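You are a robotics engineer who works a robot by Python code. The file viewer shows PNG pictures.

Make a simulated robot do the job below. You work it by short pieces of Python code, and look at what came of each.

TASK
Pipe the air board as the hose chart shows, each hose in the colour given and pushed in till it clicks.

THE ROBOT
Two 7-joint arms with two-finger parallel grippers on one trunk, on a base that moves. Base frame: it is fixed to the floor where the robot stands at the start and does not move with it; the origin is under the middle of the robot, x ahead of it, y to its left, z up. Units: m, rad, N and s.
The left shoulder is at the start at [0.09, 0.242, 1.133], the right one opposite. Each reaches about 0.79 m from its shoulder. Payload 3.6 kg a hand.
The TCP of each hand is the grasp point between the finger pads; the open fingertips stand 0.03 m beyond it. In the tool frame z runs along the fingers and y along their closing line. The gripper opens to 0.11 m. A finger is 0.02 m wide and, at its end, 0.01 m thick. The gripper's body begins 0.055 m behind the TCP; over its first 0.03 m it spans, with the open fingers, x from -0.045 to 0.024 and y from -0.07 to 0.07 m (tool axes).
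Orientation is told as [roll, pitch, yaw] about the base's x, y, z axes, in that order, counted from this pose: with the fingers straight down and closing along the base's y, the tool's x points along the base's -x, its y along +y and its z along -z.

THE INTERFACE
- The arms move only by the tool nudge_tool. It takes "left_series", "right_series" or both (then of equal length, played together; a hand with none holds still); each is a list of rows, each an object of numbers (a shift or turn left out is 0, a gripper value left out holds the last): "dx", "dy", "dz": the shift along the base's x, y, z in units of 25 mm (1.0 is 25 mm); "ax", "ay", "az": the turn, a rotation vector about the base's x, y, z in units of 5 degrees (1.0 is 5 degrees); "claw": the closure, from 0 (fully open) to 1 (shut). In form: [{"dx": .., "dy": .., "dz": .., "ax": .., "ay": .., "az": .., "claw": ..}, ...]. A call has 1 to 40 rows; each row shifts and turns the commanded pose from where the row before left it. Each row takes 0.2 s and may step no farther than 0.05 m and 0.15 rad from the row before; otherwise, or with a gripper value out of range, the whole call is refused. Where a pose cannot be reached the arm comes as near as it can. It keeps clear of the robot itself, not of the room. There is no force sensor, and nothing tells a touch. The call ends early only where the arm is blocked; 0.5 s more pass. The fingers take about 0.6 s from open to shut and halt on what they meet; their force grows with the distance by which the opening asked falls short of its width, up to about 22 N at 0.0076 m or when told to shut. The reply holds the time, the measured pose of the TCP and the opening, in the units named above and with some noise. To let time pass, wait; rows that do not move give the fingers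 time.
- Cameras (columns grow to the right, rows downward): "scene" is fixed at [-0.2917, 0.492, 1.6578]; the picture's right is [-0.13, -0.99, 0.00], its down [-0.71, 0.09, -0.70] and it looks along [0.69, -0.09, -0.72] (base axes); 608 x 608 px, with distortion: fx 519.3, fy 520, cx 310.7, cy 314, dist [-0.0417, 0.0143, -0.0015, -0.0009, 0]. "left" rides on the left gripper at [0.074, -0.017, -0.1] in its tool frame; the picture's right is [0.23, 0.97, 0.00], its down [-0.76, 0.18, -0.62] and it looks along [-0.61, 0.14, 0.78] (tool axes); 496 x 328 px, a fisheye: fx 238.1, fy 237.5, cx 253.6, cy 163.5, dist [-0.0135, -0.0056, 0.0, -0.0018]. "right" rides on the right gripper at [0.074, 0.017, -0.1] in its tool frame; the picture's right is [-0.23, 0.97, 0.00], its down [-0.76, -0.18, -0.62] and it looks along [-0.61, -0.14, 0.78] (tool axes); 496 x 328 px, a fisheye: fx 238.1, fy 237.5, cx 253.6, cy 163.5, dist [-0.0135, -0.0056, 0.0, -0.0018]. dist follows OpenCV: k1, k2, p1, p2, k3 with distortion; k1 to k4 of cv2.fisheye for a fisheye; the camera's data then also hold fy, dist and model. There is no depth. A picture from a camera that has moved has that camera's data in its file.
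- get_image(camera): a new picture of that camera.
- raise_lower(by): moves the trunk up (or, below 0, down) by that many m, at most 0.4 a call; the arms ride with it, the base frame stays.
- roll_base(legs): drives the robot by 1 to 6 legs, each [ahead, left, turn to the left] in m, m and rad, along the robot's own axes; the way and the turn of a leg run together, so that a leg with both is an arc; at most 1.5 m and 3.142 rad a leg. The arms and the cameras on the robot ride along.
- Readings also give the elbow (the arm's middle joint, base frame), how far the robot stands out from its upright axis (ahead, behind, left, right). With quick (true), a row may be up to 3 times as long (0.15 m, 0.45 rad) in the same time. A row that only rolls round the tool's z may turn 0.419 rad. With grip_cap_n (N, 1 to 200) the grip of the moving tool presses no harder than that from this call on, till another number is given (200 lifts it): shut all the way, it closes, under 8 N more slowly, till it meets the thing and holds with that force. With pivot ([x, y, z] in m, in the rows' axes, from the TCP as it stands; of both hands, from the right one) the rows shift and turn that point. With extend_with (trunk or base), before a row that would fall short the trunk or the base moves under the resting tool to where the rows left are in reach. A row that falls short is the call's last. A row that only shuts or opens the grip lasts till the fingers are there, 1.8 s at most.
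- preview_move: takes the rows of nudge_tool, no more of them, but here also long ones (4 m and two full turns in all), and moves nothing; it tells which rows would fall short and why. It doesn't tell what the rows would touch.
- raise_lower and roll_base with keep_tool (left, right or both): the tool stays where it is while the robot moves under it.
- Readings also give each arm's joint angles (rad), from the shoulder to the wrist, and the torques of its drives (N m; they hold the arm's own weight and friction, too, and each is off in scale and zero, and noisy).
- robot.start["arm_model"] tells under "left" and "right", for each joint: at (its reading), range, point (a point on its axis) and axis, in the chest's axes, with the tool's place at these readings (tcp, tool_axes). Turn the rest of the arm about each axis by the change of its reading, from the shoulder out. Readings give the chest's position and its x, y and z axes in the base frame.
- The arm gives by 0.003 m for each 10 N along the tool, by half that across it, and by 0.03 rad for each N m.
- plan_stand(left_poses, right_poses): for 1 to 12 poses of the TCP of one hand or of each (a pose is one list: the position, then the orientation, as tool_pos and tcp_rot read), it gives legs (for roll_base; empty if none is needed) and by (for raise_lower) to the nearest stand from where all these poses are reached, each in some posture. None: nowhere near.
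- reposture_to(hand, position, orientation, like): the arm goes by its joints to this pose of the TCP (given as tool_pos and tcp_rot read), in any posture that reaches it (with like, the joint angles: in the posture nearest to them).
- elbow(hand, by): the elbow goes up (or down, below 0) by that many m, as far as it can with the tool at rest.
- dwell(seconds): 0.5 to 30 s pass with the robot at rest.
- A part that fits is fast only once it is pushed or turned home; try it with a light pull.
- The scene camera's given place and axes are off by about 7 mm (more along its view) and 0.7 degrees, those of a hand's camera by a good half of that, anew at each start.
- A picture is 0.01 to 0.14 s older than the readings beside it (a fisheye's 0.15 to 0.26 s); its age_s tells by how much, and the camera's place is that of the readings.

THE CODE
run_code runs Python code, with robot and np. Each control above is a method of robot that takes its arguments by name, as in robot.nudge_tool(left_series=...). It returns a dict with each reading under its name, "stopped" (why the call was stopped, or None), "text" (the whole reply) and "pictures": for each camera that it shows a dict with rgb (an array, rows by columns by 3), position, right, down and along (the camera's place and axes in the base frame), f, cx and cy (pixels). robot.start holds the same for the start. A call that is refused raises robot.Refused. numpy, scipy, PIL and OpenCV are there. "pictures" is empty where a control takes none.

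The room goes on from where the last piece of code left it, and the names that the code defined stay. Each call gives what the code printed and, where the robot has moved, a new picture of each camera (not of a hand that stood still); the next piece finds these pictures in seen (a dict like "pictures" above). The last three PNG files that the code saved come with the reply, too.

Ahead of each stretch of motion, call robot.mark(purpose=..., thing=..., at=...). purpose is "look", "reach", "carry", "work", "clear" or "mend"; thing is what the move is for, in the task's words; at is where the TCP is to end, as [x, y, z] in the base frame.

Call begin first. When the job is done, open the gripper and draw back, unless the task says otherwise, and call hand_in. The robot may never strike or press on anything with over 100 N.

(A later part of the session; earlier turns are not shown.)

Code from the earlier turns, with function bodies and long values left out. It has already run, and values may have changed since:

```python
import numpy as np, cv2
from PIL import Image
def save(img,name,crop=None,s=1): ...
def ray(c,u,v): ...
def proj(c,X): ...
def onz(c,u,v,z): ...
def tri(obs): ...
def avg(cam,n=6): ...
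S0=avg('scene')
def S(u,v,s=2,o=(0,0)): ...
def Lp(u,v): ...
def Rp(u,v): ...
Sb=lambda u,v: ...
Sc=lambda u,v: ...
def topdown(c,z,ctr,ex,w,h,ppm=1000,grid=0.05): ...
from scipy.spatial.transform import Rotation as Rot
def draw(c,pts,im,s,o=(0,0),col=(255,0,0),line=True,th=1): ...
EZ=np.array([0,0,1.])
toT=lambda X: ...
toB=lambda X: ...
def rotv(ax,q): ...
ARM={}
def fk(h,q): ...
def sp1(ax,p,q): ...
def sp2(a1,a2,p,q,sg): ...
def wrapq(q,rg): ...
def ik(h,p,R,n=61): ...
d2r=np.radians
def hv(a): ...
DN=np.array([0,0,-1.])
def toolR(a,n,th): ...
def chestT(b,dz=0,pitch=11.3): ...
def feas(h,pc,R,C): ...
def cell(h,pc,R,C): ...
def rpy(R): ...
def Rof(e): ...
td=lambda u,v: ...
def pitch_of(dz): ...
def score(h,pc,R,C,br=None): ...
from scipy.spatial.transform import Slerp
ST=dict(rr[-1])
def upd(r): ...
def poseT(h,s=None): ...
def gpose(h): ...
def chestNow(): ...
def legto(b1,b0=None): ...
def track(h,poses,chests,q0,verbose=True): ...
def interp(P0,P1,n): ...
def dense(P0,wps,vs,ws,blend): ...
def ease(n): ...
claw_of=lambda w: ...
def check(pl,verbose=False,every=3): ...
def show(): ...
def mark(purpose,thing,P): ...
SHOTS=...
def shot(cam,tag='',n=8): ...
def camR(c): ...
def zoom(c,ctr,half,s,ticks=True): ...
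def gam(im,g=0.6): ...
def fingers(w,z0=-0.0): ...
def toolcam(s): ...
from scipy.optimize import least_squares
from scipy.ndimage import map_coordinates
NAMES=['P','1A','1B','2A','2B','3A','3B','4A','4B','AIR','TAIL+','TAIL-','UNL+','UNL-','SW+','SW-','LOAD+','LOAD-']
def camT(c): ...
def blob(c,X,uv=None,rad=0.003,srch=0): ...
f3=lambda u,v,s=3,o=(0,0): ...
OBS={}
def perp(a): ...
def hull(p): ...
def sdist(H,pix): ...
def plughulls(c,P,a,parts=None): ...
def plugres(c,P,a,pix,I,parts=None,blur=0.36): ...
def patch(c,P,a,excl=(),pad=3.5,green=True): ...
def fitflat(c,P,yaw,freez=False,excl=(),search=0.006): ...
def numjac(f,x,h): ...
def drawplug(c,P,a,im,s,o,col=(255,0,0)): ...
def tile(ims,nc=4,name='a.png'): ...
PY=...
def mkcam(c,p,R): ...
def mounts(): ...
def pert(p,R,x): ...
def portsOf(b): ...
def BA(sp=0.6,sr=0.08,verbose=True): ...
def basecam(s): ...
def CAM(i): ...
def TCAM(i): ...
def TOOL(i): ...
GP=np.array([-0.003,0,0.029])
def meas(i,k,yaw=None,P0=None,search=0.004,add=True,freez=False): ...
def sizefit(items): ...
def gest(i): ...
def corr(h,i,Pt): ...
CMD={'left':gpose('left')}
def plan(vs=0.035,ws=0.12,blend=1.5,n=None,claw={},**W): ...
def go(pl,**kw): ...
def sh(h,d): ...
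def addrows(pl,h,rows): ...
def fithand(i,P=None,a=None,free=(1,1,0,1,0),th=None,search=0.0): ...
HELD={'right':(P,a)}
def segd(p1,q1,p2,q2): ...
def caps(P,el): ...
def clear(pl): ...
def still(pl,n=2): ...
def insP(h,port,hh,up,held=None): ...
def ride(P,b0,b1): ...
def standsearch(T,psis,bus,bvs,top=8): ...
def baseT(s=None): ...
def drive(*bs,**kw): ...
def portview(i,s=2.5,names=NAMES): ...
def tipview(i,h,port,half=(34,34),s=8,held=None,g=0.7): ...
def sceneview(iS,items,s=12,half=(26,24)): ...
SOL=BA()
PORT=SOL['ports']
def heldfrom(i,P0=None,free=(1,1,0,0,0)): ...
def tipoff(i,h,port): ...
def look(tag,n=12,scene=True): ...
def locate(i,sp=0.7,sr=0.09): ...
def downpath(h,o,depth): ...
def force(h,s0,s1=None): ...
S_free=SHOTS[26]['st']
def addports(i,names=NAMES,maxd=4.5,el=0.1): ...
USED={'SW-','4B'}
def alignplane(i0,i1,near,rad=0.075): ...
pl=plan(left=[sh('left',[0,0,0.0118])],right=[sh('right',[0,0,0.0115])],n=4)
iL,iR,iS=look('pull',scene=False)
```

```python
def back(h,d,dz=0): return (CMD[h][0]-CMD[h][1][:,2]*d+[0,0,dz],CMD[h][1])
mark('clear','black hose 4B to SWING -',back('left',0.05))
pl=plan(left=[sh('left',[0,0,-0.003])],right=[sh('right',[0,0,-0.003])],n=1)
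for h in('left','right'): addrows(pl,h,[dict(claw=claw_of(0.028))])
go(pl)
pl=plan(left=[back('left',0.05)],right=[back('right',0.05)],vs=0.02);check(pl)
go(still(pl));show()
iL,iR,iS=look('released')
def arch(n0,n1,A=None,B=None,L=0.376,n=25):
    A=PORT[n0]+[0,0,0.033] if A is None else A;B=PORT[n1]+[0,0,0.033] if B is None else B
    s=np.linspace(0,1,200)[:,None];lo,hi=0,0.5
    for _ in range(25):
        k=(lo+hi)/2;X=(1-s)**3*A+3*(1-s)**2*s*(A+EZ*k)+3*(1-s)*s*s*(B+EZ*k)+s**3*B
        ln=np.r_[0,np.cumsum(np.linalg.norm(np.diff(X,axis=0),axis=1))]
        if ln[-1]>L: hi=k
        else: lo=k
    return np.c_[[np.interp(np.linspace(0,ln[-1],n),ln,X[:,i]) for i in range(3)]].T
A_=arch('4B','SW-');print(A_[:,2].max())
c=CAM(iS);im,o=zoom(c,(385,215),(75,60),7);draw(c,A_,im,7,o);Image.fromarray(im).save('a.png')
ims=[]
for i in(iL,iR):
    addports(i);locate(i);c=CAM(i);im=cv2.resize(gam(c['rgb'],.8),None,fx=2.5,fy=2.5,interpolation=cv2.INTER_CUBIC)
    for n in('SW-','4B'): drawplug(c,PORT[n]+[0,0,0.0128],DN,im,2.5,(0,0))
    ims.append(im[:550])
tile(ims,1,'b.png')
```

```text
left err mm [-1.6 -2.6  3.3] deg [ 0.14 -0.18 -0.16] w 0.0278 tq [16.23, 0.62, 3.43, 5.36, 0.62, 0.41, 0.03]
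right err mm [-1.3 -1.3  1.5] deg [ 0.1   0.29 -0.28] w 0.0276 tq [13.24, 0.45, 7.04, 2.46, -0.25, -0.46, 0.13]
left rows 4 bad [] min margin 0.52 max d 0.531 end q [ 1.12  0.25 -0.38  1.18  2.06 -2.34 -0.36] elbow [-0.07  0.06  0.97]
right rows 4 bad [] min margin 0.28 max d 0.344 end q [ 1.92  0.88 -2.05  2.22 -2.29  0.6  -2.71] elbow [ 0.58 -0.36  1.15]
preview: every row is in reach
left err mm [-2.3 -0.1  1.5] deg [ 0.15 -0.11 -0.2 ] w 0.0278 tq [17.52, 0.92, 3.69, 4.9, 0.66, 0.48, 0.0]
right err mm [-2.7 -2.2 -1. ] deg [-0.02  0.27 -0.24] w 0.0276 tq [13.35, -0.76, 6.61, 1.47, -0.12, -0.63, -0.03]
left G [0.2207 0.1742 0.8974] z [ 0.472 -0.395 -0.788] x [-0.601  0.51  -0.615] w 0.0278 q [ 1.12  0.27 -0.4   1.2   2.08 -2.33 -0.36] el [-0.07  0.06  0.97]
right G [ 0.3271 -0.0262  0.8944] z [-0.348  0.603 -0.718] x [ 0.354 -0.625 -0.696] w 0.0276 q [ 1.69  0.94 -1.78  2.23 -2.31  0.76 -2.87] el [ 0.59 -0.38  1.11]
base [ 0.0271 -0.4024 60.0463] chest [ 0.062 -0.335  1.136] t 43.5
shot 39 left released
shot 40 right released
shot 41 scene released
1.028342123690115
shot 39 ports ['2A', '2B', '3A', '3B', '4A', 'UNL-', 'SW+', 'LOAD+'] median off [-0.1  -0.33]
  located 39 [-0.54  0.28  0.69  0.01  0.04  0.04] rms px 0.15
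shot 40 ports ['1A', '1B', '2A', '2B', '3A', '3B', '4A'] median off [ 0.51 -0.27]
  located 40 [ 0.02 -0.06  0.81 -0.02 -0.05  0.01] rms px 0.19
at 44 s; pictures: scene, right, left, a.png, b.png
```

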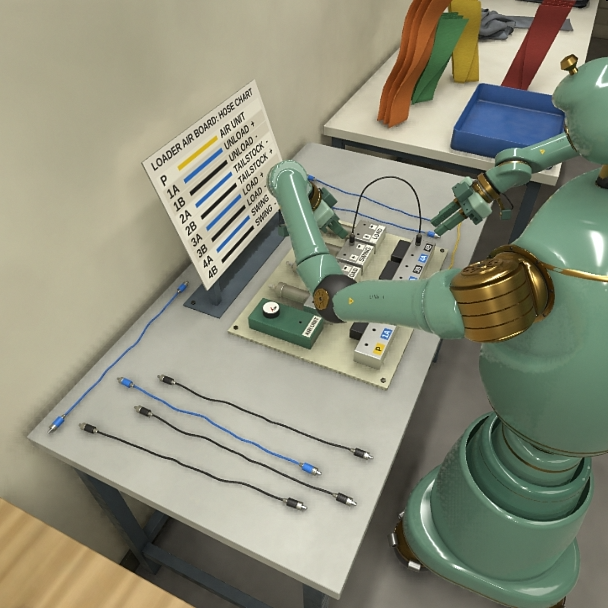

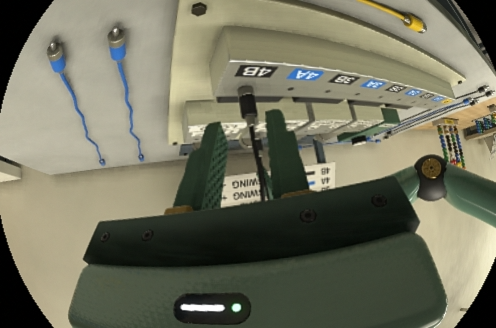

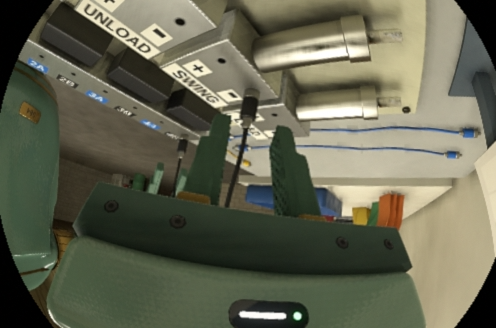

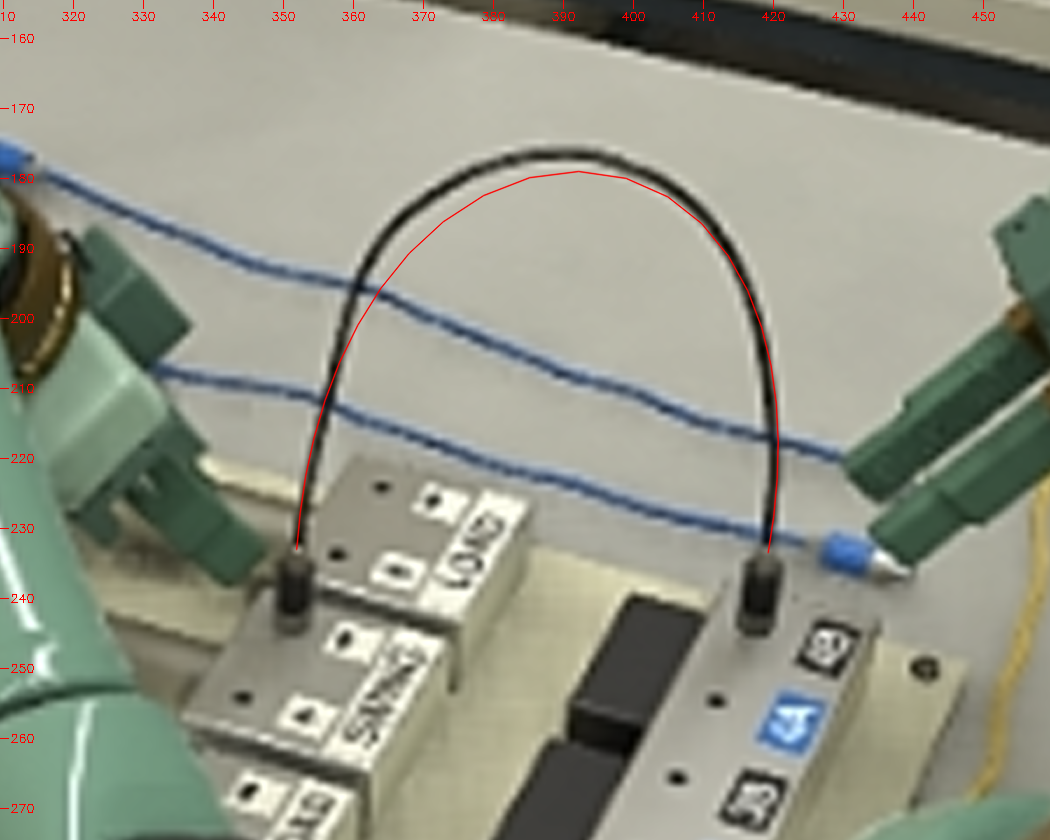

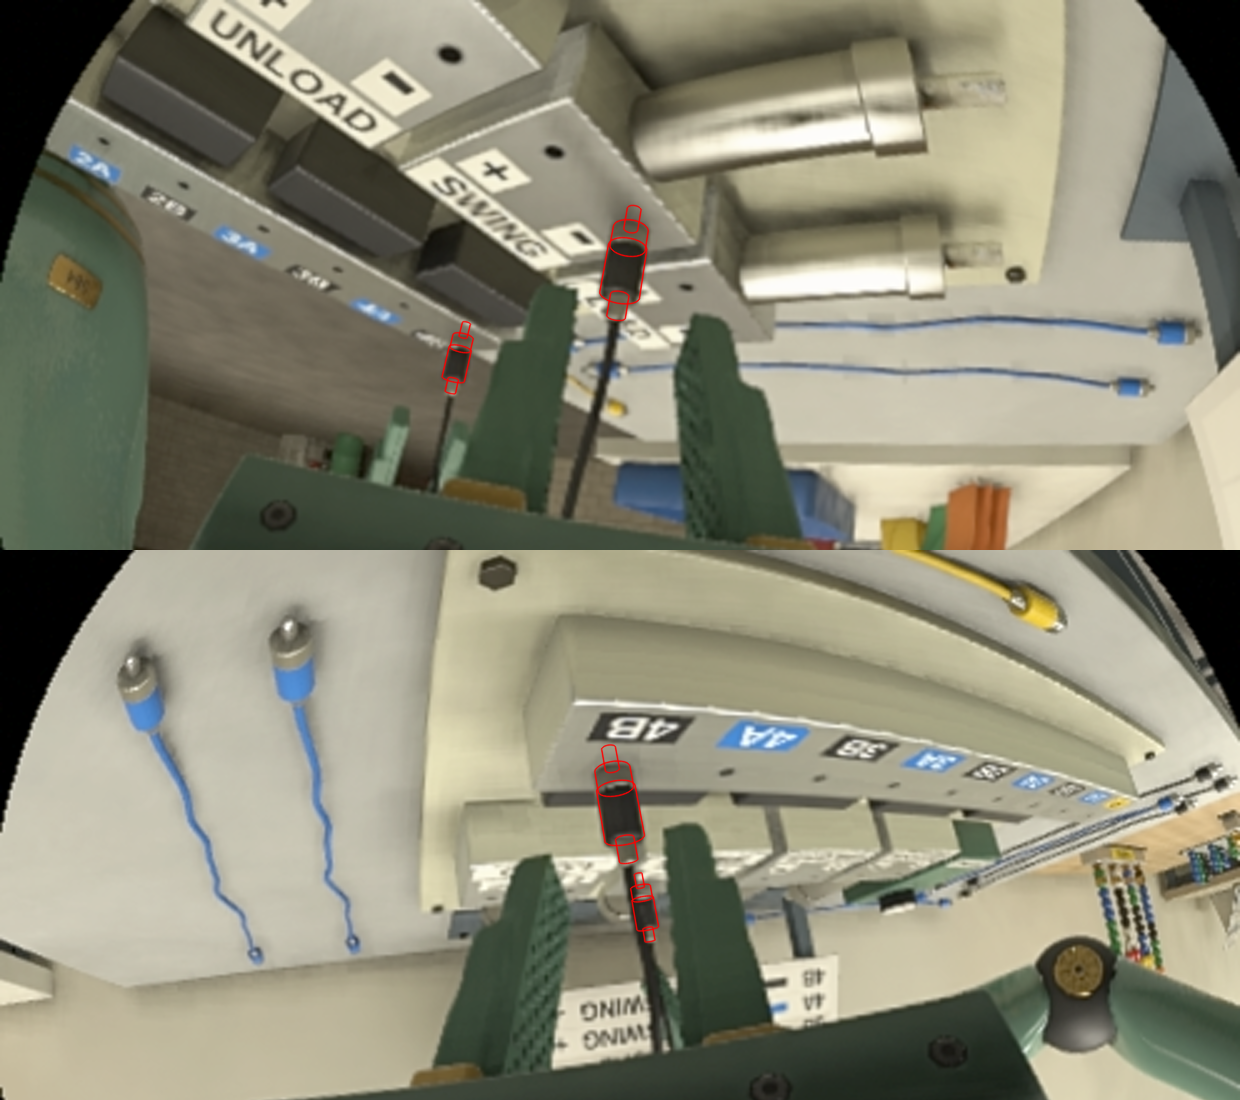

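```python
ARCH={('4B','SW-'):arch('4B','SW-',L=0.388)}
ZT=SOL['zp']-0.0065
def line(a,b,n): return np.linspace(np.array(a,float),np.array(b,float),n)
def handsph(h,w=0.036):
    sg=-1 if h=='left' else 1;S_=[]
    for y in np.linspace(-0.048,0.048,6):
        for x in(-0.009,0.009):
            for z in(-0.070,-0.095): S_.append([x,y,z,0.017])
    for y in(-0.014,0.014):
        for z in(-0.069,-0.095): S_.append([-0.031,y,z,0.016])
    for s_ in(1,-1):
        for z,r_,o in((0.0,0.009,0.006),(-0.02,0.011,0.008),(-0.04,0.012,0.010)): S_.append([0,s_*(w/2+o),z,r_])
    S_+=[[0.082,sg*0.019,-0.111,0.022],[0.055,sg*0.012,-0.122,0.014],[0,0,-0.125,0.042],[0,0,-0.155,0.042],[0,0,-0.19,0.054]]
    return np.array(S_)
def armsph(h,P_,el,S,w=0.036):
    R=P_[1];p=P_[0]-R@GP;H=handsph(h,w);W=p-R[:,2]*0.19
    X=np.vstack([H[:,:3]@R.T+p,line(W,el,9)[1:],line(el,S,8)[1:-1]])
    return X,np.r_[H[:,3],[0.044]*5,[0.05]*3,[0.052]*6]
def boxd(X,lo,hi):
    d=np.maximum(np.array(lo)-X,X-np.array(hi));return np.linalg.norm(np.maximum(d,0),axis=1)+np.minimum(d.max(1),0)
_cu=np.array([0,0.36,0.933]);_cn=np.array([0,-0.933,0.36])
def envd(X,arches=None):
    D={'table':boxd(X,[-0.495,-0.128,0.77],[0.745,0.51,ZT]),'wall':0.53-X[:,1],'wood':boxd(X,[-1.8,-0.15,0],[-0.58,0.53,0.82]),'woodstuff':boxd(X,[-1.8,0.1,0],[-0.72,0.53,1.2]),
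       'white':boxd(X,[0.86,-0.3,0],[2.5,0.53,0.88]),
       'manif':boxd(X,[-0.072,-0.04,0.8],[0.334,0.022,0.845]),'valves':boxd(X,[-0.02,0.02,0.8],[0.325,0.055,0.838]),'cyl':boxd(X,[-0.087,0.098,0.8],[0.352,0.275,0.845]),'gauge':boxd(X,[-0.07,0.21,0.8],[-0.028,0.252,0.864])}
    Y=X-[0,0.357,0.88];Y=np.c_[Y[:,0],Y@_cu,Y@_cn];D['chart']=np.minimum(boxd(Y,[-0.078,0,-0.008],[0.345,0.32,0.002]),boxd(X,[-0.04,0.365,0.8],[0.31,0.40,0.9]))
    for k,A in (ARCH if arches is None else arches).items():
        A=np.vstack([A,A[0]-[0,0,0.015],A[-1]-[0,0,0.015]]);r_=np.r_[[0.0025]*(len(A)-2),0.0065,0.0065]
        D['arch'+k[0]]=(np.linalg.norm(X[:,None]-A[None],axis=2)-r_).min(1)
    return D
NH=len(handsph('left'))
def envclear(X,r_):
    D=envd(X);hand=min((float((d[:NH-3]-r_[:NH-3]).min()),k) for k,d in D.items() if k not in('table',));arm=min((float((d[NH-3:]-r_[NH-3:]).min()),k) for k,d in D.items());return hand,arm
def torsod(X,r_,C):
    Y=(X-C[0])@C[1];n=NH+5
    d=np.linalg.norm(np.c_[Y[:n,0],np.maximum(abs(Y[:n,1])-0.05,0),Y[:n,2]-np.clip(Y[:n,2],-0.2,0.0)],axis=1)-0.135-r_[:n];return float(d.min())
BR={'left':-1,'right':1}
def postures(h,P_,C,n=41):
    p=P_[0]-P_[1]@GP;Q,el,mg,d=ik(h,C[1].T@(p-C[0]),C[1].T@P_[1],n);out=[];S=C[0]+C[1]@ARM[h]['S']
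    for q,e,m in zip(Q,el,mg):
        if q[5]*BR[h]<0.35 or m<0.1 or e[1]*(-BR[h])<0.17: continue
        e=C[0]+C[1]@e;X,r_=armsph(h,P_,e,S);hc,ac=envclear(X,r_);out.append(dict(q=q,el=e,mg=min(m,(0.603-d)*12),hand=hc,arm=ac,tor=torsod(X,r_,C),d=d))
    return out
def best(h,P_,C):
    o=postures(h,P_,C)
    if not o: return None
    for x in o: x['s']=min(x['mg']/0.4,x['arm'][0]/0.05,x['tor']/0.05,1.2)
    return max(o,key=lambda x:x['s'])
def ss(T,psis,bus,bvs,dzs=(0,),top=4):
    res=[]
    for dz in dzs:
      for psi in psis:
        for bv in bvs:
          for bu in bus:
            if min(np.hypot(bu-lu,bv+0.08) for lu in(-0.455,0.70))<0.32: continue
            C=chestT((bu,bv,psi),dz,pitch_of(dz));o=[]
            for h,P_ in T:
                x=best(h,P_,C)
                if x is None: break
                o.append(x)
            else: res.append((min(x['s'] for x in o),(round(bu,2),bv,psi,dz),o))
    res.sort(key=lambda r:-r[0])
    for s_,b_,o in res[:top]:
        print('  %.2f'%s_,tuple(map(float,b_)),' | '.join('mg %.2f d %.2f el %s arm %.3f %s hand %.3f %s tor %.2f'%(x['mg'],x['d'],np.round(x['el'],2),*x['arm'],*x['hand'],x['tor']) for x in o))
    return res
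print(np.round(toT(onz(S0,*f3(648,255,2),0.85)),2),np.round(toT(onz(S0,*f3(1117,353,2),0.85)),2))
ims=[meas(39,('r1',0),P0=np.array([0.44,0.403,SOL['zp']]),search=0.012)[2],meas(39,('r2',0))[2],meas(23,('r1',0),P0=np.array([0.44,0.403,SOL['zp']]),search=0.012)[2],meas(40,('r1',1))[2],meas(40,('r2',1))[2]];tile(ims,5)
SOL=BA(verbose=False);PORT=SOL['ports']
pickP=lambda k,th,yaw=None:(SOL['pl'][k].copy(),toolR(hv(PY[k] if yaw is None else yaw),EZ,th))
for k in('r1','r2'):
    print(k,SOL['pl'][(k,0)],SOL['pl'][(k,1)])
    for hf,hn in(('left','right'),('right','left')):
        print(k,hf,'far');ss([(hf,pickP((k,0),38)),(hn,pickP((k,1),44))],range(60,121,10),np.arange(0.3,0.66,0.05),(-0.34,),top=2)
```

```text
[0.78 0.46 0.85] [ 0.8  -0.29  0.85]
39 ('r1', 0) [0.4374 0.405  0.807 ] yaw 85.5 rms 10.0 moved [-2.6  2.   0. ]
39 ('r2', 0) [0.539  0.4034 0.807 ] yaw 78.1 rms 9.7 moved [1.  1.8 0. ]
23 ('r1', 0) [0.4377 0.4049 0.807 ] yaw 85.5 rms 12.0 moved [-2.3  1.9  0. ]
40 ('r1', 1) [ 0.4166 -0.0119  0.807 ] yaw 267.4 rms 19.4 moved [-0.7 -3.4  0. ]
40 ('r2', 1) [ 0.4724 -0.0097  0.807 ] yaw 258.9 rms 18.4 moved [0.2 0.8 0. ]
cost 146.0 n 617 board [-4.3745  3.953   4.8231 -0.2522] zp 0.8068 sd z [0.27 0.24]
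r1 [0.4377 0.4047 0.8068] [ 0.4166 -0.0117  0.8068]
r1 left far
  0.42 (0.4, -0.34, 80.0, 0.0) mg 0.46 d 0.54 el [0.22 0.03 0.93] arm 0.021 arch4B hand 0.025 chart tor 0.22 | mg 0.27 d 0.53 el [0.65 0.01 1.07] arm 0.054 cyl hand 0.029 cyl tor 0.16
  0.31 (0.35, -0.34, 80.0, 0.0) mg 0.30 d 0.57 el [0.22 0.03 0.95] arm 0.016 arch4B hand 0.025 chart tor 0.22 | mg 0.25 d 0.51 el [0.65 0.01 1.07] arm 0.054 cyl hand 0.029 cyl tor 0.17
r1 right far
  0.49 (0.3, -0.34, 80.0, 0.0) mg 0.32 d 0.58 el [0.56 0.01 1.08] arm 0.054 cyl hand 0.025 chart tor 0.24 | mg 0.25 d 0.52 el [0.16 0.02 0.93] arm 0.024 arch4B hand 0.029 cyl tor 0.18
  0.32 (0.4, -0.34, 90.0, 0.0) mg 0.26 d 0.56 el [0.59 0.06 1.1 ] arm 0.054 cyl hand 0.025 chart tor 0.23 | mg 0.22 d 0.50 el [0.16 0.01 0.96] arm 0.016 arch4B hand 0.029 cyl tor 0.17
r2 [0.5385 0.4025 0.8068] [ 0.4723 -0.01    0.8068]
r2 left far
  0.43 (0.45, -0.34, 80.0, 0.0) mg 0.26 d 0.56 el [0.31 0.09 1.1 ] arm 0.021 arch4B hand 0.114 cyl tor 0.24 | mg 0.36 d 0.52 el [0.73 0.01 1.05] arm 0.073 table hand 0.071 cyl tor 0.17
  0.26 (0.4, -0.34, 70.0, 0.0) mg 0.26 d 0.54 el [0.3  0.12 1.11] arm 0.024 arch4B hand 0.114 cyl tor 0.25 | mg 0.10 d 0.54 el [ 0.69 -0.04  1.05] arm 0.073 table hand 0.071 cyl tor 0.17
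r2 right far
  0.18 (0.4, -0.34, 80.0, 0.0) mg 0.28 d 0.58 el [0.64 0.01 1.07] arm 0.061 table hand 0.114 cyl tor 0.23 | mg 0.26 d 0.50 el [0.21 0.05 0.96] arm 0.009 arch4B hand 0.071 cyl tor 0.18
  0.03 (0.35, -0.34, 80.0, 0.0) mg 0.27 d 0.57 el [0.64 0.01 1.08] arm 0.061 table hand 0.114 cyl tor 0.25 | mg 0.30 d 0.53 el [0.21 0.04 0.97] arm 0.001 arch4B hand 0.071 cyl tor 0.19
at 44 s; pictures: a.png
```

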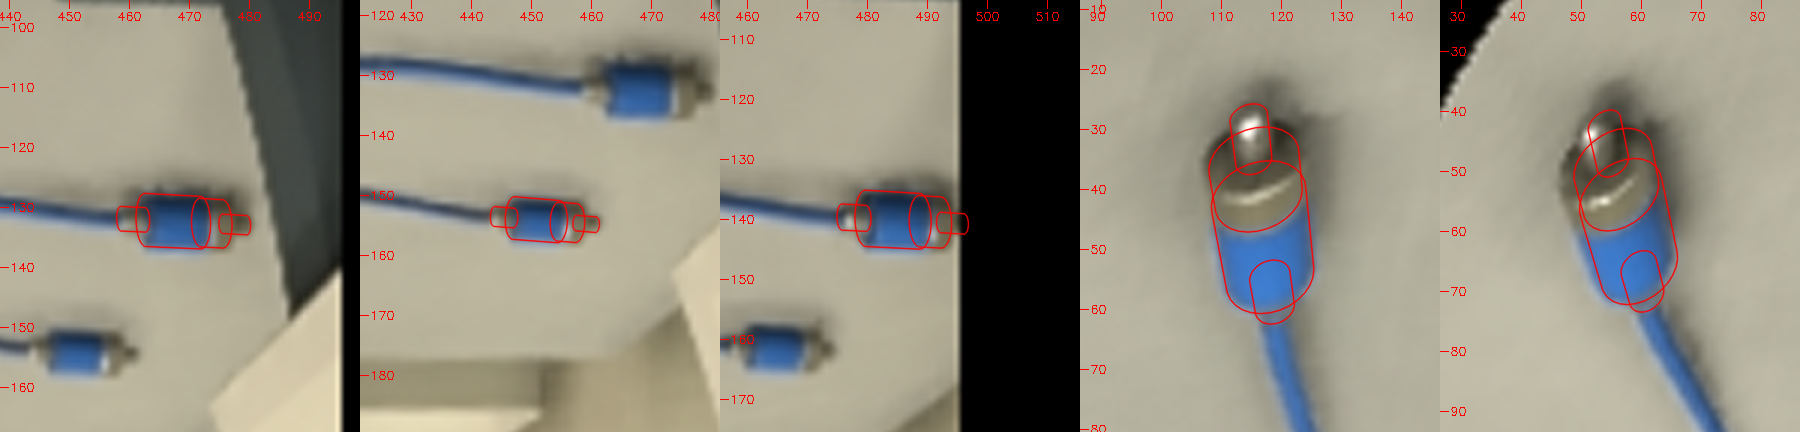

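```python
ORDER=[('3A','LOAD+'),('3B','LOAD-'),('4A','SW+'),('1B','UNL-'),('1A','UNL+'),('2A','TAIL-'),('2B','TAIL+'),('P','AIR')]
A0=dict(ARCH)
for n0,n1 in ORDER:
    out=[]
    for h,n,hs in(('left',n1,range(110,171,10)),('right',n0,range(260,321,10))):
        row=[]
        for hh in hs:
            P_=insP(h,n,hh,-0.008);X,r_=armsph(h,P_,P_[0]+[0,0,.5],P_[0]+[0,0,.9],0.024);D=envd(X[:NH])
            row.append('%d:%d'%(hh,1e3*min((d-r_[:NH]).min() for k,d in D.items() if k[:4] in('arch','char','gaug'))))
        out.append(n+' '+' '.join(row))
    print(' | '.join(out));ARCH[(n0,n1)]=arch(n0,n1,L=0.388)
ARCH.clear();ARCH.update(A0)
for hf,hn in((125,285),(125,270),(120,280)):
    print(hf,hn);ss([('left',insP('left','LOAD+',hf,0)),('right',insP('right','3A',hn,0))],(40,50,60,70),np.arange(-0.2,0.16,0.04),(-0.38,-0.42,-0.46),top=3)
```

```text
LOAD+ 110:13 120:7 130:1 140:-4 150:-8 160:-8 170:-12 | 3A 260:101 270:87 280:74 290:61 300:49 310:37 320:21
LOAD- 110:13 120:8 130:1 140:-7 150:-16 160:-9 170:-12 | 3B 260:17 270:21 280:25 290:30 300:17 310:4 320:-5
SW+ 110:30 120:34 130:38 140:42 150:45 160:48 170:51 | 4A 260:17 270:20 280:16 290:12 300:8 310:1 320:-4
UNL- 110:30 120:34 130:38 140:42 150:44 160:43 170:51 | 1B 260:104 270:91 280:77 290:64 300:51 310:39 320:26
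UNL+ 110:30 120:34 130:36 140:31 150:30 160:35 170:49 | 1A 260:25 270:20 280:16 290:12 300:8 310:2 320:-4
TAIL- 110:30 120:34 130:31 140:30 150:31 160:37 170:51 | 2A 260:17 270:21 280:25 290:30 300:19 310:6 320:-3
TAIL+ 110:30 120:34 130:36 140:40 150:37 160:36 170:36 | 2B 260:17 270:20 280:16 290:12 300:8 310:2 320:-4
AIR 110:25 120:24 130:24 140:24 150:25 160:26 170:28 | P 260:25 270:20 280:16 290:12 300:8 310:2 320:-4
125 285
  0.72 (-0.04, -0.42, 40.0, 0.0) mg 0.44 d 0.56 el [-0.03  0.11  1.05] arm 0.049 arch4B hand 0.001 arch4B tor 0.34 | mg 0.29 d 0.42 el [ 0.4  -0.32  1.16] arm 0.102 manif hand 0.031 manif tor 0.13
  0.71 (0.0, -0.46, 40.0, 0.0) mg 0.35 d 0.57 el [-0.01  0.08  1.06] arm 0.049 arch4B hand 0.001 arch4B tor 0.35 | mg 0.29 d 0.46 el [ 0.41 -0.34  1.08] arm 0.102 manif hand 0.031 manif tor 0.13
  0.65 (0.04, -0.38, 60.0, 0.0) mg 0.43 d 0.57 el [-0.03  0.11  1.05] arm 0.049 arch4B hand 0.001 arch4B tor 0.29 | mg 0.26 d 0.31 el [ 0.33 -0.33  0.84] arm 0.102 manif hand 0.031 manif tor 0.04
125 270
  0.58 (0.08, -0.42, 60.0, 0.0) mg 0.32 d 0.58 el [-0.    0.07  1.06] arm 0.049 arch4B hand 0.001 arch4B tor 0.31 | mg 0.23 d 0.37 el [ 0.43 -0.25  0.93] arm 0.103 manif hand 0.031 manif tor 0.04
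  0.55 (0.04, -0.38, 60.0, 0.0) mg 0.43 d 0.57 el [-0.03  0.11  1.05] arm 0.049 arch4B hand 0.001 arch4B tor 0.29 | mg 0.23 d 0.32 el [ 0.43 -0.24  0.92] arm 0.103 manif hand 0.031 manif tor 0.03
  0.52 (-0.04, -0.38, 50.0, 0.0) mg 0.35 d 0.57 el [-0.04  0.12  1.06] arm 0.049 arch4B hand 0.001 arch4B tor 0.30 | mg 0.21 d 0.34 el [ 0.26 -0.36  0.84] arm 0.103 manif hand 0.031 manif tor 0.06
120 280
  0.59 (0.0, -0.38, 50.0, 0.0) mg 0.46 d 0.56 el [-0.03  0.13  1.04] arm 0.052 arch4B hand 0.005 arch4B tor 0.31 | mg 0.23 d 0.34 el [ 0.27 -0.36  0.84] arm 0.102 manif hand 0.031 manif tor 0.04
  0.55 (0.04, -0.38, 50.0, 0.0) mg 0.44 d 0.54 el [-0.04  0.14  1.04] arm 0.052 arch4B hand 0.005 arch4B tor 0.31 | mg 0.25 d 0.35 el [ 0.31 -0.35  0.84] arm 0.102 manif hand 0.031 manif tor 0.03
  0.53 (-0.04, -0.42, 40.0, 0.0) mg 0.34 d 0.57 el [-0.02  0.11  1.06] arm 0.052 arch4B hand 0.005 arch4B tor 0.34 | mg 0.21 d 0.42 el [ 0.39 -0.31  1.16] arm 0.102 manif hand 0.031 manif tor 0.12
at 44 s; pictures: none, as the robot has not moved
```

```python
def carried(PL_,PR_,L=0.388,n=25):
    E=[]
    for h,P_ in(('left',PL_),('right',PR_)):
        P,a=HELD[h];aw=P_[1]@a;E.append((P_[0]+P_[1]@(P-GP)-aw*0.0205,-aw))
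    (A,ta),(B,tb)=E;s=np.linspace(0,1,80)[:,None];lo,hi=0,0.5
    for _ in range(14):
        k=(lo+hi)/2;X=(1-s)**3*A+3*(1-s)**2*s*(A+ta*k)+3*(1-s)*s*s*(B+tb*k)+s**3*B
        if np.linalg.norm(np.diff(X,axis=0),axis=1).sum()>L: hi=k
        else: lo=k
    return X[::2],k
def rollposes(b0,b1,n=8):
    lg=np.array(legto(b1,b0));out=[]
    for s_ in np.linspace(0,1,n+1)[1:]:
        t_=lg[2]*s_;V=np.eye(2) if abs(t_)<1e-6 else np.array([[np.sin(t_),-(1-np.cos(t_))],[1-np.cos(t_),np.sin(t_)]])/t_
        out.append(np.r_[np.array(b0[:2])+rotv([0,0,1],d2r(b0[2]))[:2,:2]@(V@lg[:2]*s_),b0[2]+np.degrees(t_)])
    return out
class Sim:
    """dry run of a sequence on paper"""
    def __init__(s):
        s.b=baseT();s.P=dict(CMD);s.q={h:np.array(ST[h+'_joint angles']) for h in CMD};s.el={h:toT(ST[h+'_elbow']) for h in CMD};s.C=chestNow();s.hose=False
    def stat(s,fr,name):
        m={}
        def put(k,v,tag):
            if k not in m or v<m[k][0]: m[k]=(v,tag)
        for j,(P_,el,C) in enumerate(fr):
            S_={h:armsph(h,P_[h],el[h],C[0]+C[1]@ARM[h]['S'],0.03) for h in P_}
            for h in P_:
                hc,ac=envclear(*S_[h]);put(h[0]+'hand',hc[0],f'{hc[1]}@{j}');put(h[0]+'arm',ac[0],f'{ac[1]}@{j}');put(h[0]+'tor',torsod(*S_[h],C),f'@{j}')
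            a_,b_=S_['left'],S_['right'];put('L-R',(np.linalg.norm(a_[0][:,None]-b_[0][None],axis=2)-a_[1][:,None]-b_[1][None]).min(),f'@{j}')
            if s.hose:
                X,k=carried(P_['left'],P_['right']);D=envd(X);v=min((d.min()-0.0025,k_) for k_,d in D.items());put('hose',v[0],f'{v[1]}@{j}');put('slack',k,f'@{j}')
        print(name,'|',', '.join('%s %d %s'%(k,v[0]*1e3,v[1]) for k,v in m.items() if v[0]<0.06 or k=='slack'))
    def arms(s,name='arms',n=None,**W):
        global CMD
        keep=CMD;CMD=s.P;pl=plan(n=n,**W);CMD=keep;N=len(next(iter(pl[1].values())));tr={}
        for h,ps in pl[1].items():
            o=track(h,ps,[s.C]*N,s.q[h],False);g=[x for x in o if x is not None];tr[h]=o
            print('   ',h,'rows',N,'bad',[i for i,x in enumerate(o) if x is None],'mg %.2f d %.3f |J6| %.2f'%(min(x[2] for x in g),max(x[3] for x in g),min(abs(x[0][5]) for x in g)),'q',np.round(g[-1][0],2),'el',np.round(g[-1][1],2))
        fr=[]
        for j in range(N):
            for h in tr:
                s.P[h]=pl[1][h][j]
                if tr[h][j] is not None: s.q[h],s.el[h]=tr[h][j][:2]
            fr.append((dict(s.P),dict(s.el),s.C))
        s.stat(fr,name)
    def roll(s,*bs,name='roll'):
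        fr=[]
        for b1 in bs:
            for b_ in rollposes(s.b,b1):
                s.P={h:ride(s.P[h],s.b,b_) for h in s.P};s.el={h:ride((s.el[h],np.eye(3)),s.b,b_)[0] for h in s.el};s.C=ride(s.C,s.b,b_);s.b=b_;fr.append((dict(s.P),dict(s.el),s.C))
        s.stat(fr,name)
def up(P_,dz): return (P_[0]+[0,0,dz],P_[1])
def flat(p,yaw,th): return (np.array(p,float),toolR(hv(yaw),EZ,th))
def mid(A,B,t_=0.5,d=(0,0,0)):
    return (A[0]+(B[0]-A[0])*t_+np.array(d),Slerp([0,1],Rot.from_matrix([A[1],B[1]]))(t_).as_matrix())
SOL['pl'][('r1',1)][:2]=[0.4168,-0.010]
S1=np.array([0.22,-0.345,80.]);S2=np.array([0.50,-0.66,90.]);b0=baseT()
PN=up(pickP(('r1',1),45,269),0.05)
WLs=flat([0.08,0.14,0.95],72,48)      # left hand's waiting place once at S1
s=Sim()
s.arms(left=[ride(WLs,S1,b0)],right=[ride(up(PN,0.03),S1,b0)])
s.roll(S1)
s.arms(right=[up(PN,-0.05)])
```

```text
left rows 19 bad [16, 17, 18] mg 0.06 d 0.526 |J6| 2.32 q [ 0.8   0.66 -0.47  2.45  1.75 -2.56 -1.1 ] el [-0.21  0.04  0.94]
    right rows 19 bad [] mg 0.11 d 0.447 |J6| 0.67 q [ 1.88  0.44 -2.01  1.66 -1.51  2.   -2.89] el [ 0.52 -0.24  1.15]
arms | lhand 44 arch4B@1, rhand 45 arch4B@18, rarm 44 arch4B@18
roll | rhand 20 arch4B@2, rarm 45 arch4B@1
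    right rows 4 bad [] mg 0.10 d 0.470 |J6| 1.89 q [ 1.71  0.39 -2.05  1.55 -1.57  1.89 -2.9 ] el [ 0.62 -0.02  1.1 ]
arms | rhand 29 cyl@3, rarm 56 cyl@3
at 44 s; pictures: none, as the robot has not moved
```

```python
ss([('right',pickP(('r1',1),45,269))],(75,80,85,90,95),np.arange(0.2,0.45,0.04),(-0.345,),top=6)
S1=np.array([0.34,-0.345,88.]);S2=np.array([0.50,-0.66,92.])
WLs=flat([0.085,0.25,0.96],85,50)
s=Sim()
s.arms(left=[ride(WLs,S1,b0)],right=[ride(up(PN,0.03),S1,b0)]);print(s.P['left'][0],s.P['right'][0])
s.roll(np.array([0.26,-0.46,75.]),S1)
s.arms(right=[up(PN,-0.05)])
```

```text
1.13 (0.4, -0.345, 90.0, 0.0) mg 0.47 d 0.49 el [0.67 0.05 1.08] arm 0.057 cyl hand 0.030 cyl tor 0.17
  1.13 (0.44, -0.345, 90.0, 0.0) mg 0.46 d 0.51 el [0.67 0.05 1.07] arm 0.057 cyl hand 0.030 cyl tor 0.17
  1.13 (0.32, -0.345, 95.0, 0.0) mg 0.45 d 0.43 el [0.66 0.06 1.1 ] arm 0.057 cyl hand 0.030 cyl tor 0.17
  1.13 (0.36, -0.345, 95.0, 0.0) mg 0.50 d 0.45 el [0.66 0.07 1.1 ] arm 0.057 cyl hand 0.030 cyl tor 0.17
  1.13 (0.4, -0.345, 95.0, 0.0) mg 0.52 d 0.47 el [0.66 0.08 1.1 ] arm 0.057 cyl hand 0.030 cyl tor 0.17
  1.13 (0.44, -0.345, 95.0, 0.0) mg 0.52 d 0.49 el [0.67 0.08 1.1 ] arm 0.057 cyl hand 0.030 cyl tor 0.18
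    left rows 18 bad [] mg 0.32 d 0.529 |J6| 2.25 q [ 0.82  0.54 -0.26  2.08  1.36 -2.25 -1.89] el [-0.18  0.04  0.93]
    right rows 18 bad [] mg 0.27 d 0.442 |J6| 0.67 q [ 1.88  0.33 -2.01  1.69 -1.29  1.75 -2.58] el [ 0.5  -0.21  1.16]
arms | lhand 46 arch4B@0, rhand 35 arch4B@17, rarm 6 arch4B@17
[0.0807 0.2428 0.96  ] [ 0.2519 -0.1424  0.8868]
roll | larm 35 manif@15, rhand 34 arch4B@0, rarm 14 arch4B@0
    right rows 4 bad [] mg 0.39 d 0.464 |J6| 1.64 q [ 1.74  0.27 -2.09  1.58 -1.33  1.64 -2.61] el [0.65 0.05 1.11]
arms | larm 35 manif@0, rhand 29 cyl@3, rarm 56 cyl@3
at 44 s; pictures: none, as the robot has not moved
```

```python
S1=np.array([0.31,-0.345,90.]);S2=np.array([0.50,-0.66,92.]);S3=np.array([-0.02,-0.41,46.])
WLs=flat([0.06,0.27,0.99],88,48);WRs=flat([0.47,0.05,0.93],275,80)
s=Sim()
s.arms(left=[ride(WLs,S1,b0)],right=[ride(WRs,S1,b0)]);print(s.P['left'][0],s.P['right'][0])
s.roll(np.array([0.2,-0.43,73.]),S1)
s.arms(right=[PN]);s.arms(right=[up(PN,-0.05)])
DR=flat([0.40,0.0,0.86],272,80)
s.arms(right=[up(PN,-0.03),DR]);print(ride(DR,S1,S2)[0])
s.roll(np.array([0.33,-0.55,90.]),S2);print(s.P['left'][0],s.P['right'][0])
Fg=flat([0.50,0.085,SOL['zp']],104,44)
s.arms(left=[up(Fg,0.05)],right=[flat(s.P['right'][0]+[0.05,0.02,0],290,95)]);s.arms(left=[Fg])
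```

```text
left rows 18 bad [] mg 0.33 d 0.529 |J6| 2.24 q [ 0.98  0.51 -0.38  1.99  1.33 -2.24 -1.83] el [-0.16  0.06  0.96]
    right rows 18 bad [] mg 0.22 d 0.345 |J6| 0.66 q [ 2.18  0.7  -2.01  2.12 -1.68  1.6  -2.42] el [ 0.56 -0.32  1.22]
arms | lhand 46 arch4B@0, rhand 50 arch4B@0
[0.1175 0.2553 0.99  ] [ 0.3629 -0.14    0.93  ]
roll | 
    right rows 7 bad [] mg 0.41 d 0.430 |J6| 1.60 q [ 1.81  0.46 -2.01  1.75 -1.39  1.75 -2.59] el [0.66 0.04 1.13]
arms | rhand 56 arch4B@6
    right rows 2 bad [] mg 0.40 d 0.446 |J6| 1.72 q [ 1.68  0.44 -2.01  1.67 -1.47  1.72 -2.61] el [0.66 0.04 1.09]
arms | rhand 29 cyl@1, rarm 56 cyl@1
    right rows 8 bad [] mg 0.32 d 0.441 |J6| 1.40 q [ 1.99  0.47 -2.01  2.19 -1.81  1.4  -1.96] el [0.67 0.04 1.18]
arms | rhand 26 arch4B@7, rarm 55 arch4B@7
[ 0.5779 -0.3121  0.86  ]
roll | rhand 29 arch4B@0
[ 0.2287 -0.0541  0.99  ] [ 0.5779 -0.3121  0.86  ]
    left rows 12 bad [] mg 0.10 d 0.595 |J6| 1.31 q [ 1.44 -0.3  -1.24  0.51  0.67 -1.31 -1.58] el [ 0.36 -0.29  1.05]
    right rows 12 bad [] mg 0.10 d 0.325 |J6| 1.40 q [ 1.97  0.71 -2.01  2.41 -2.22  1.47 -2.16] el [ 0.91 -0.3   1.17]
arms | lhand 20 arch4B@4
    left rows 2 bad [1] mg 0.04 d 0.601 |J6| 1.17 q [ 1.43 -0.36 -1.32  0.36  0.68 -1.17 -1.6 ] el [ 0.38 -0.3   1.05]
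arms |
at 44 s; pictures: none, as the robot has not moved
```

```python
ims=[]
for i in(1,2,19):
    c=CAM(i);im=topdown(c,0.0,(0.2,-0.7),(1,0),2.8,1.8,260)
    for u in(-0.5,0,0.5,1.0):
        for v in(-0.13,-0.5,-1.0):
            q=(int((u-0.2)*260+364),int(234-(v+0.7)*260));cv2.circle(im,q,3,(255,0,0),-1);cv2.putText(im,f'{u},{v}',q,0,.35,(255,255,0))
    ims.append(im)
tile(ims,2)
```

```text
at 44 s; pictures: a.png
```

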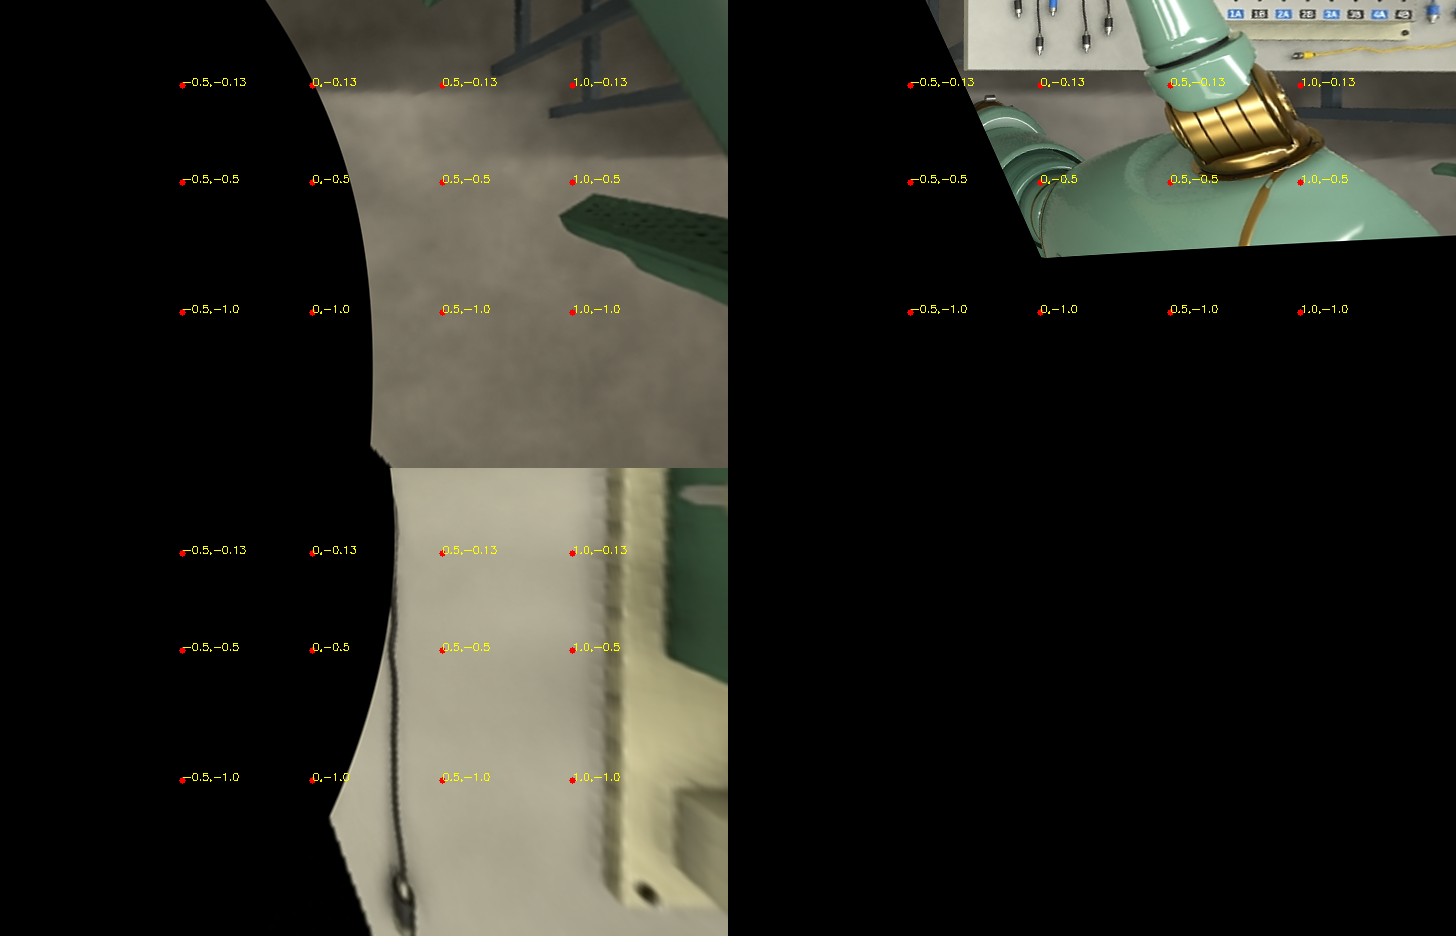

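```python
S1=np.array([0.40,-0.345,92.]);S2=np.array([0.44,-0.72,92.]);S3=np.array([-0.02,-0.41,46.])
WLs=flat([0.10,0.25,0.99],92,48);WRs=flat([0.54,0.05,0.93],277,80)
s=Sim()
s.arms(left=[ride(WLs,S1,b0)],right=[ride(WRs,S1,b0)]);print(s.P['left'][0],s.P['right'][0])
s.roll(np.array([0.25,-0.44,74.]),S1)
s.arms(right=[PN]);s.arms(right=[up(PN,-0.05)])
DR=flat([0.425,-0.015,0.89],275,84)
s.arms(right=[up(PN,-0.025),DR])
s.roll(S2);print(s.P['left'][0],s.P['right'][0])
Fg=flat([0.455,0.01,SOL['zp']],90,42)
s.arms(left=[flat([0.33,-0.085,0.91],92,45),up(Fg,0.05)]);s.arms(left=[Fg])
a42=np.array([np.sin(d2r(42)),0,np.cos(d2r(42))]);a45=np.array([np.sin(d2r(45)),0,np.cos(d2r(45))]);HELD={'left':(GP,a42),'right':(GP,a45)};s.hose=True
CL_=ride(insP('left','LOAD+',124,0.09),S3,S2);CR_=ride(insP('right','3A',285,0.09),S3,S2);print(CL_[0],CR_[0])
s.arms(left=[(Fg[0]+[0,-0.02,0.04],Fg[1]),CL_],right=[CR_])
s.roll(np.array([-0.04,-0.62,70.]),S3+[-0.12,0.04,0],S3+[-0.03,0.04,0],S3)
s.arms(left=[insP('left','LOAD+',124,0.008)],right=[insP('right','3A',285,0.008)])
```

```text
left rows 18 bad [] mg 0.33 d 0.529 |J6| 2.27 q [ 0.93  0.54 -0.3   2.02  1.36 -2.27 -1.83] el [-0.17  0.05  0.95]
    right rows 18 bad [] mg 0.22 d 0.341 |J6| 0.66 q [ 2.19  0.68 -2.01  2.13 -1.67  1.58 -2.39] el [ 0.55 -0.32  1.23]
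arms | lhand 46 arch4B@0, rhand 50 arch4B@0
[0.0874 0.2613 0.99  ] [ 0.3549 -0.1413  0.93  ]
roll | larm 53 manif@6
    right rows 7 bad [] mg 0.41 d 0.456 |J6| 1.57 q [ 1.81  0.24 -2.01  1.62 -1.25  1.65 -2.48] el [0.67 0.07 1.13]
arms | larm 56 manif@0, rhand 56 arch4B@6
    right rows 2 bad [] mg 0.47 d 0.472 |J6| 1.56 q [ 1.74  0.19 -2.09  1.54 -1.24  1.56 -2.52] el [0.66 0.07 1.11]
arms | larm 56 manif@0, rhand 29 cyl@1, rarm 56 cyl@1
    right rows 9 bad [] mg 0.32 d 0.467 |J6| 1.13 q [ 2.25  0.21 -2.09  2.2  -1.57  1.13 -1.77] el [0.66 0.04 1.26]
arms | larm 56 manif@0, rhand 37 cyl@0, rtor 40 @8
roll | rtor 40 @4
[ 0.14  -0.125  0.99 ] [ 0.465 -0.39   0.89 ]
    left rows 13 bad [] mg 0.27 d 0.565 |J6| 1.33 q [ 1.29 -0.13 -1.11  0.91  0.57 -1.33 -1.77] el [ 0.25 -0.35  1.  ]
arms | rtor 40 @0
    left rows 2 bad [] mg 0.25 d 0.578 |J6| 1.15 q [ 1.29 -0.15 -1.28  0.77  0.57 -1.15 -1.71] el [ 0.26 -0.36  1.  ]
arms | rtor 40 @0
[ 0.2498 -0.107   0.956 ] [ 0.2787 -0.2923  0.956 ]
    left rows 20 bad [] mg 0.28 d 0.569 |J6| 1.23 q [ 1.37  0.42 -0.64  0.96  2.38 -2.27 -0.51] el [ 0.07 -0.36  1.04]
    right rows 20 bad [] mg 0.32 d 0.360 |J6| 0.67 q [ 2.28  0.04 -2.09  2.06 -2.52  0.67 -1.73] el [ 0.65 -0.34  1.27]
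arms | lhand 49 arch4B@12, rtor 38 @2, hose 15 table@0, slack 145 @0
roll | lhand 10 arch4B@31, hose 34 arch4B@29, slack 197 @0
    left rows 4 bad [] mg 0.52 d 0.568 |J6| 2.11 q [ 1.26  0.39 -0.64  0.88  2.21 -2.11 -0.75] el [-0.02  0.09  1.01]
    right rows 4 bad [] mg 0.08 d 0.374 |J6| 0.71 q [ 1.85  0.11 -2.01  2.   -2.78  0.91 -2.  ] el [ 0.44 -0.29  1.15]
arms | lhand 4 arch4B@3, larm 57 arch4B@3, rhand 38 manif@3, hose 2 arch4B@3, slack 197 @0
at 44 s; pictures: none, as the robot has not moved
```

```python
pl=plan(left=[ride(WLs,S1,b0)],right=[ride(WRs,S1,b0)],claw={'left':claw_of(0.036),'right':claw_of(0.036)});check(pl)
mark('reach','blue hose for 3A, near plug',PN)
go(pl);show()
s=Sim();s.roll(np.array([0.25,-0.44,74.]),S1)
```

```text
left rows 18 bad [] min margin 0.33 max d 0.529 end q [ 0.93  0.54 -0.3   2.02  1.36 -2.27 -1.83] elbow [-0.17  0.05  0.95]
right rows 18 bad [] min margin 0.22 max d 0.341 end q [ 2.19  0.68 -2.01  2.13 -1.67  1.58 -2.39] elbow [ 0.55 -0.32  1.23]
preview: every row is in reach
left err mm [-2.1 -1.6  4.1] deg [ 0.19 -0.35 -0.16] w 0.0357 tq [13.2, 3.18, 5.19, 2.62, -0.17, 0.03, 0.05]
right err mm [-2.2 -1.5 -0.5] deg [ 0.25 -0.49  0.16] w 0.0359 tq [13.41, -1.06, 6.6, -0.05, 0.19, 0.02, -0.04]
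left G [0.0853 0.2597 0.9941] z [ 0.34   0.581 -0.739] x [0.369 0.641 0.674] w 0.0357 q [ 0.98  0.66 -0.4   2.04  1.39 -2.17 -1.79] el [-0.19  0.06  0.97]
right G [ 0.3527 -0.1428  0.9295] z [-0.064 -0.153 -0.986] x [-0.414 -0.895  0.166] w 0.0359 q [ 2.02  0.72 -1.81  2.14 -1.84  1.76 -2.41] el [ 0.56 -0.32  1.19]
base [ 0.0271 -0.4024 60.0463] chest [ 0.062 -0.335  1.137] t 47.7
roll |
at 48 s; pictures: scene, right, left
```

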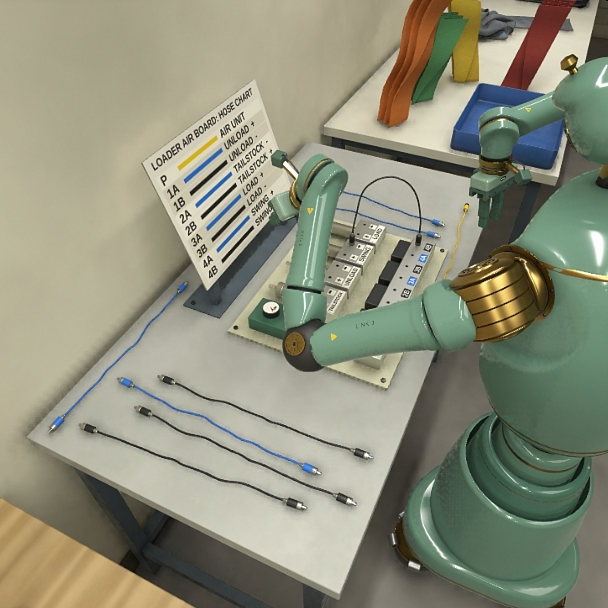

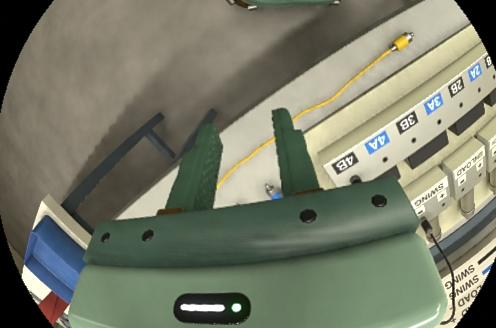

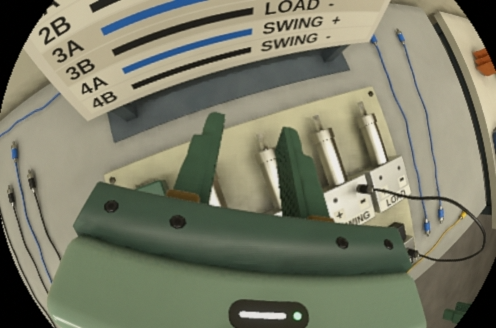

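```python
s=Sim();s.roll(S1)
drive(S1)
s=Sim();s.arms(right=[PN])
pl=plan(right=[PN]);check(pl)
```

```text
roll | 
[[0.14764062052899693, -0.3525845663727375, 0.5576966512009747]]
left G [0.1015 0.2435 0.9933] z [-0.022  0.672 -0.74 ] x [-0.032  0.739  0.673] w 0.0357 q [ 0.98  0.66 -0.4   2.04  1.39 -2.17 -1.79] el [-0.03 -0.07  0.97]
right G [0.5411 0.0457 0.9295] z [ 0.027 -0.164 -0.986] x [ 0.131 -0.977  0.166] w 0.0359 q [ 2.02  0.72 -1.81  2.14 -1.84  1.76 -2.41] el [0.81 0.01 1.19]
base [ 0.4008 -0.3454 92.3457] chest [ 0.398 -0.272  1.137] t 50.5
    right rows 7 bad [] mg 0.41 d 0.459 |J6| 1.77 q [ 1.64  0.29 -1.79  1.6  -1.5   1.82 -2.44] el [0.69 0.06 1.09]
arms | rhand 56 arch4B@6
right rows 7 bad [] min margin 0.41 max d 0.459 end q [ 1.64  0.29 -1.79  1.6  -1.5   1.82 -2.44] elbow [0.69 0.06 1.09]
preview: every row is in reach
at 50 s; pictures: scene, right, left
```

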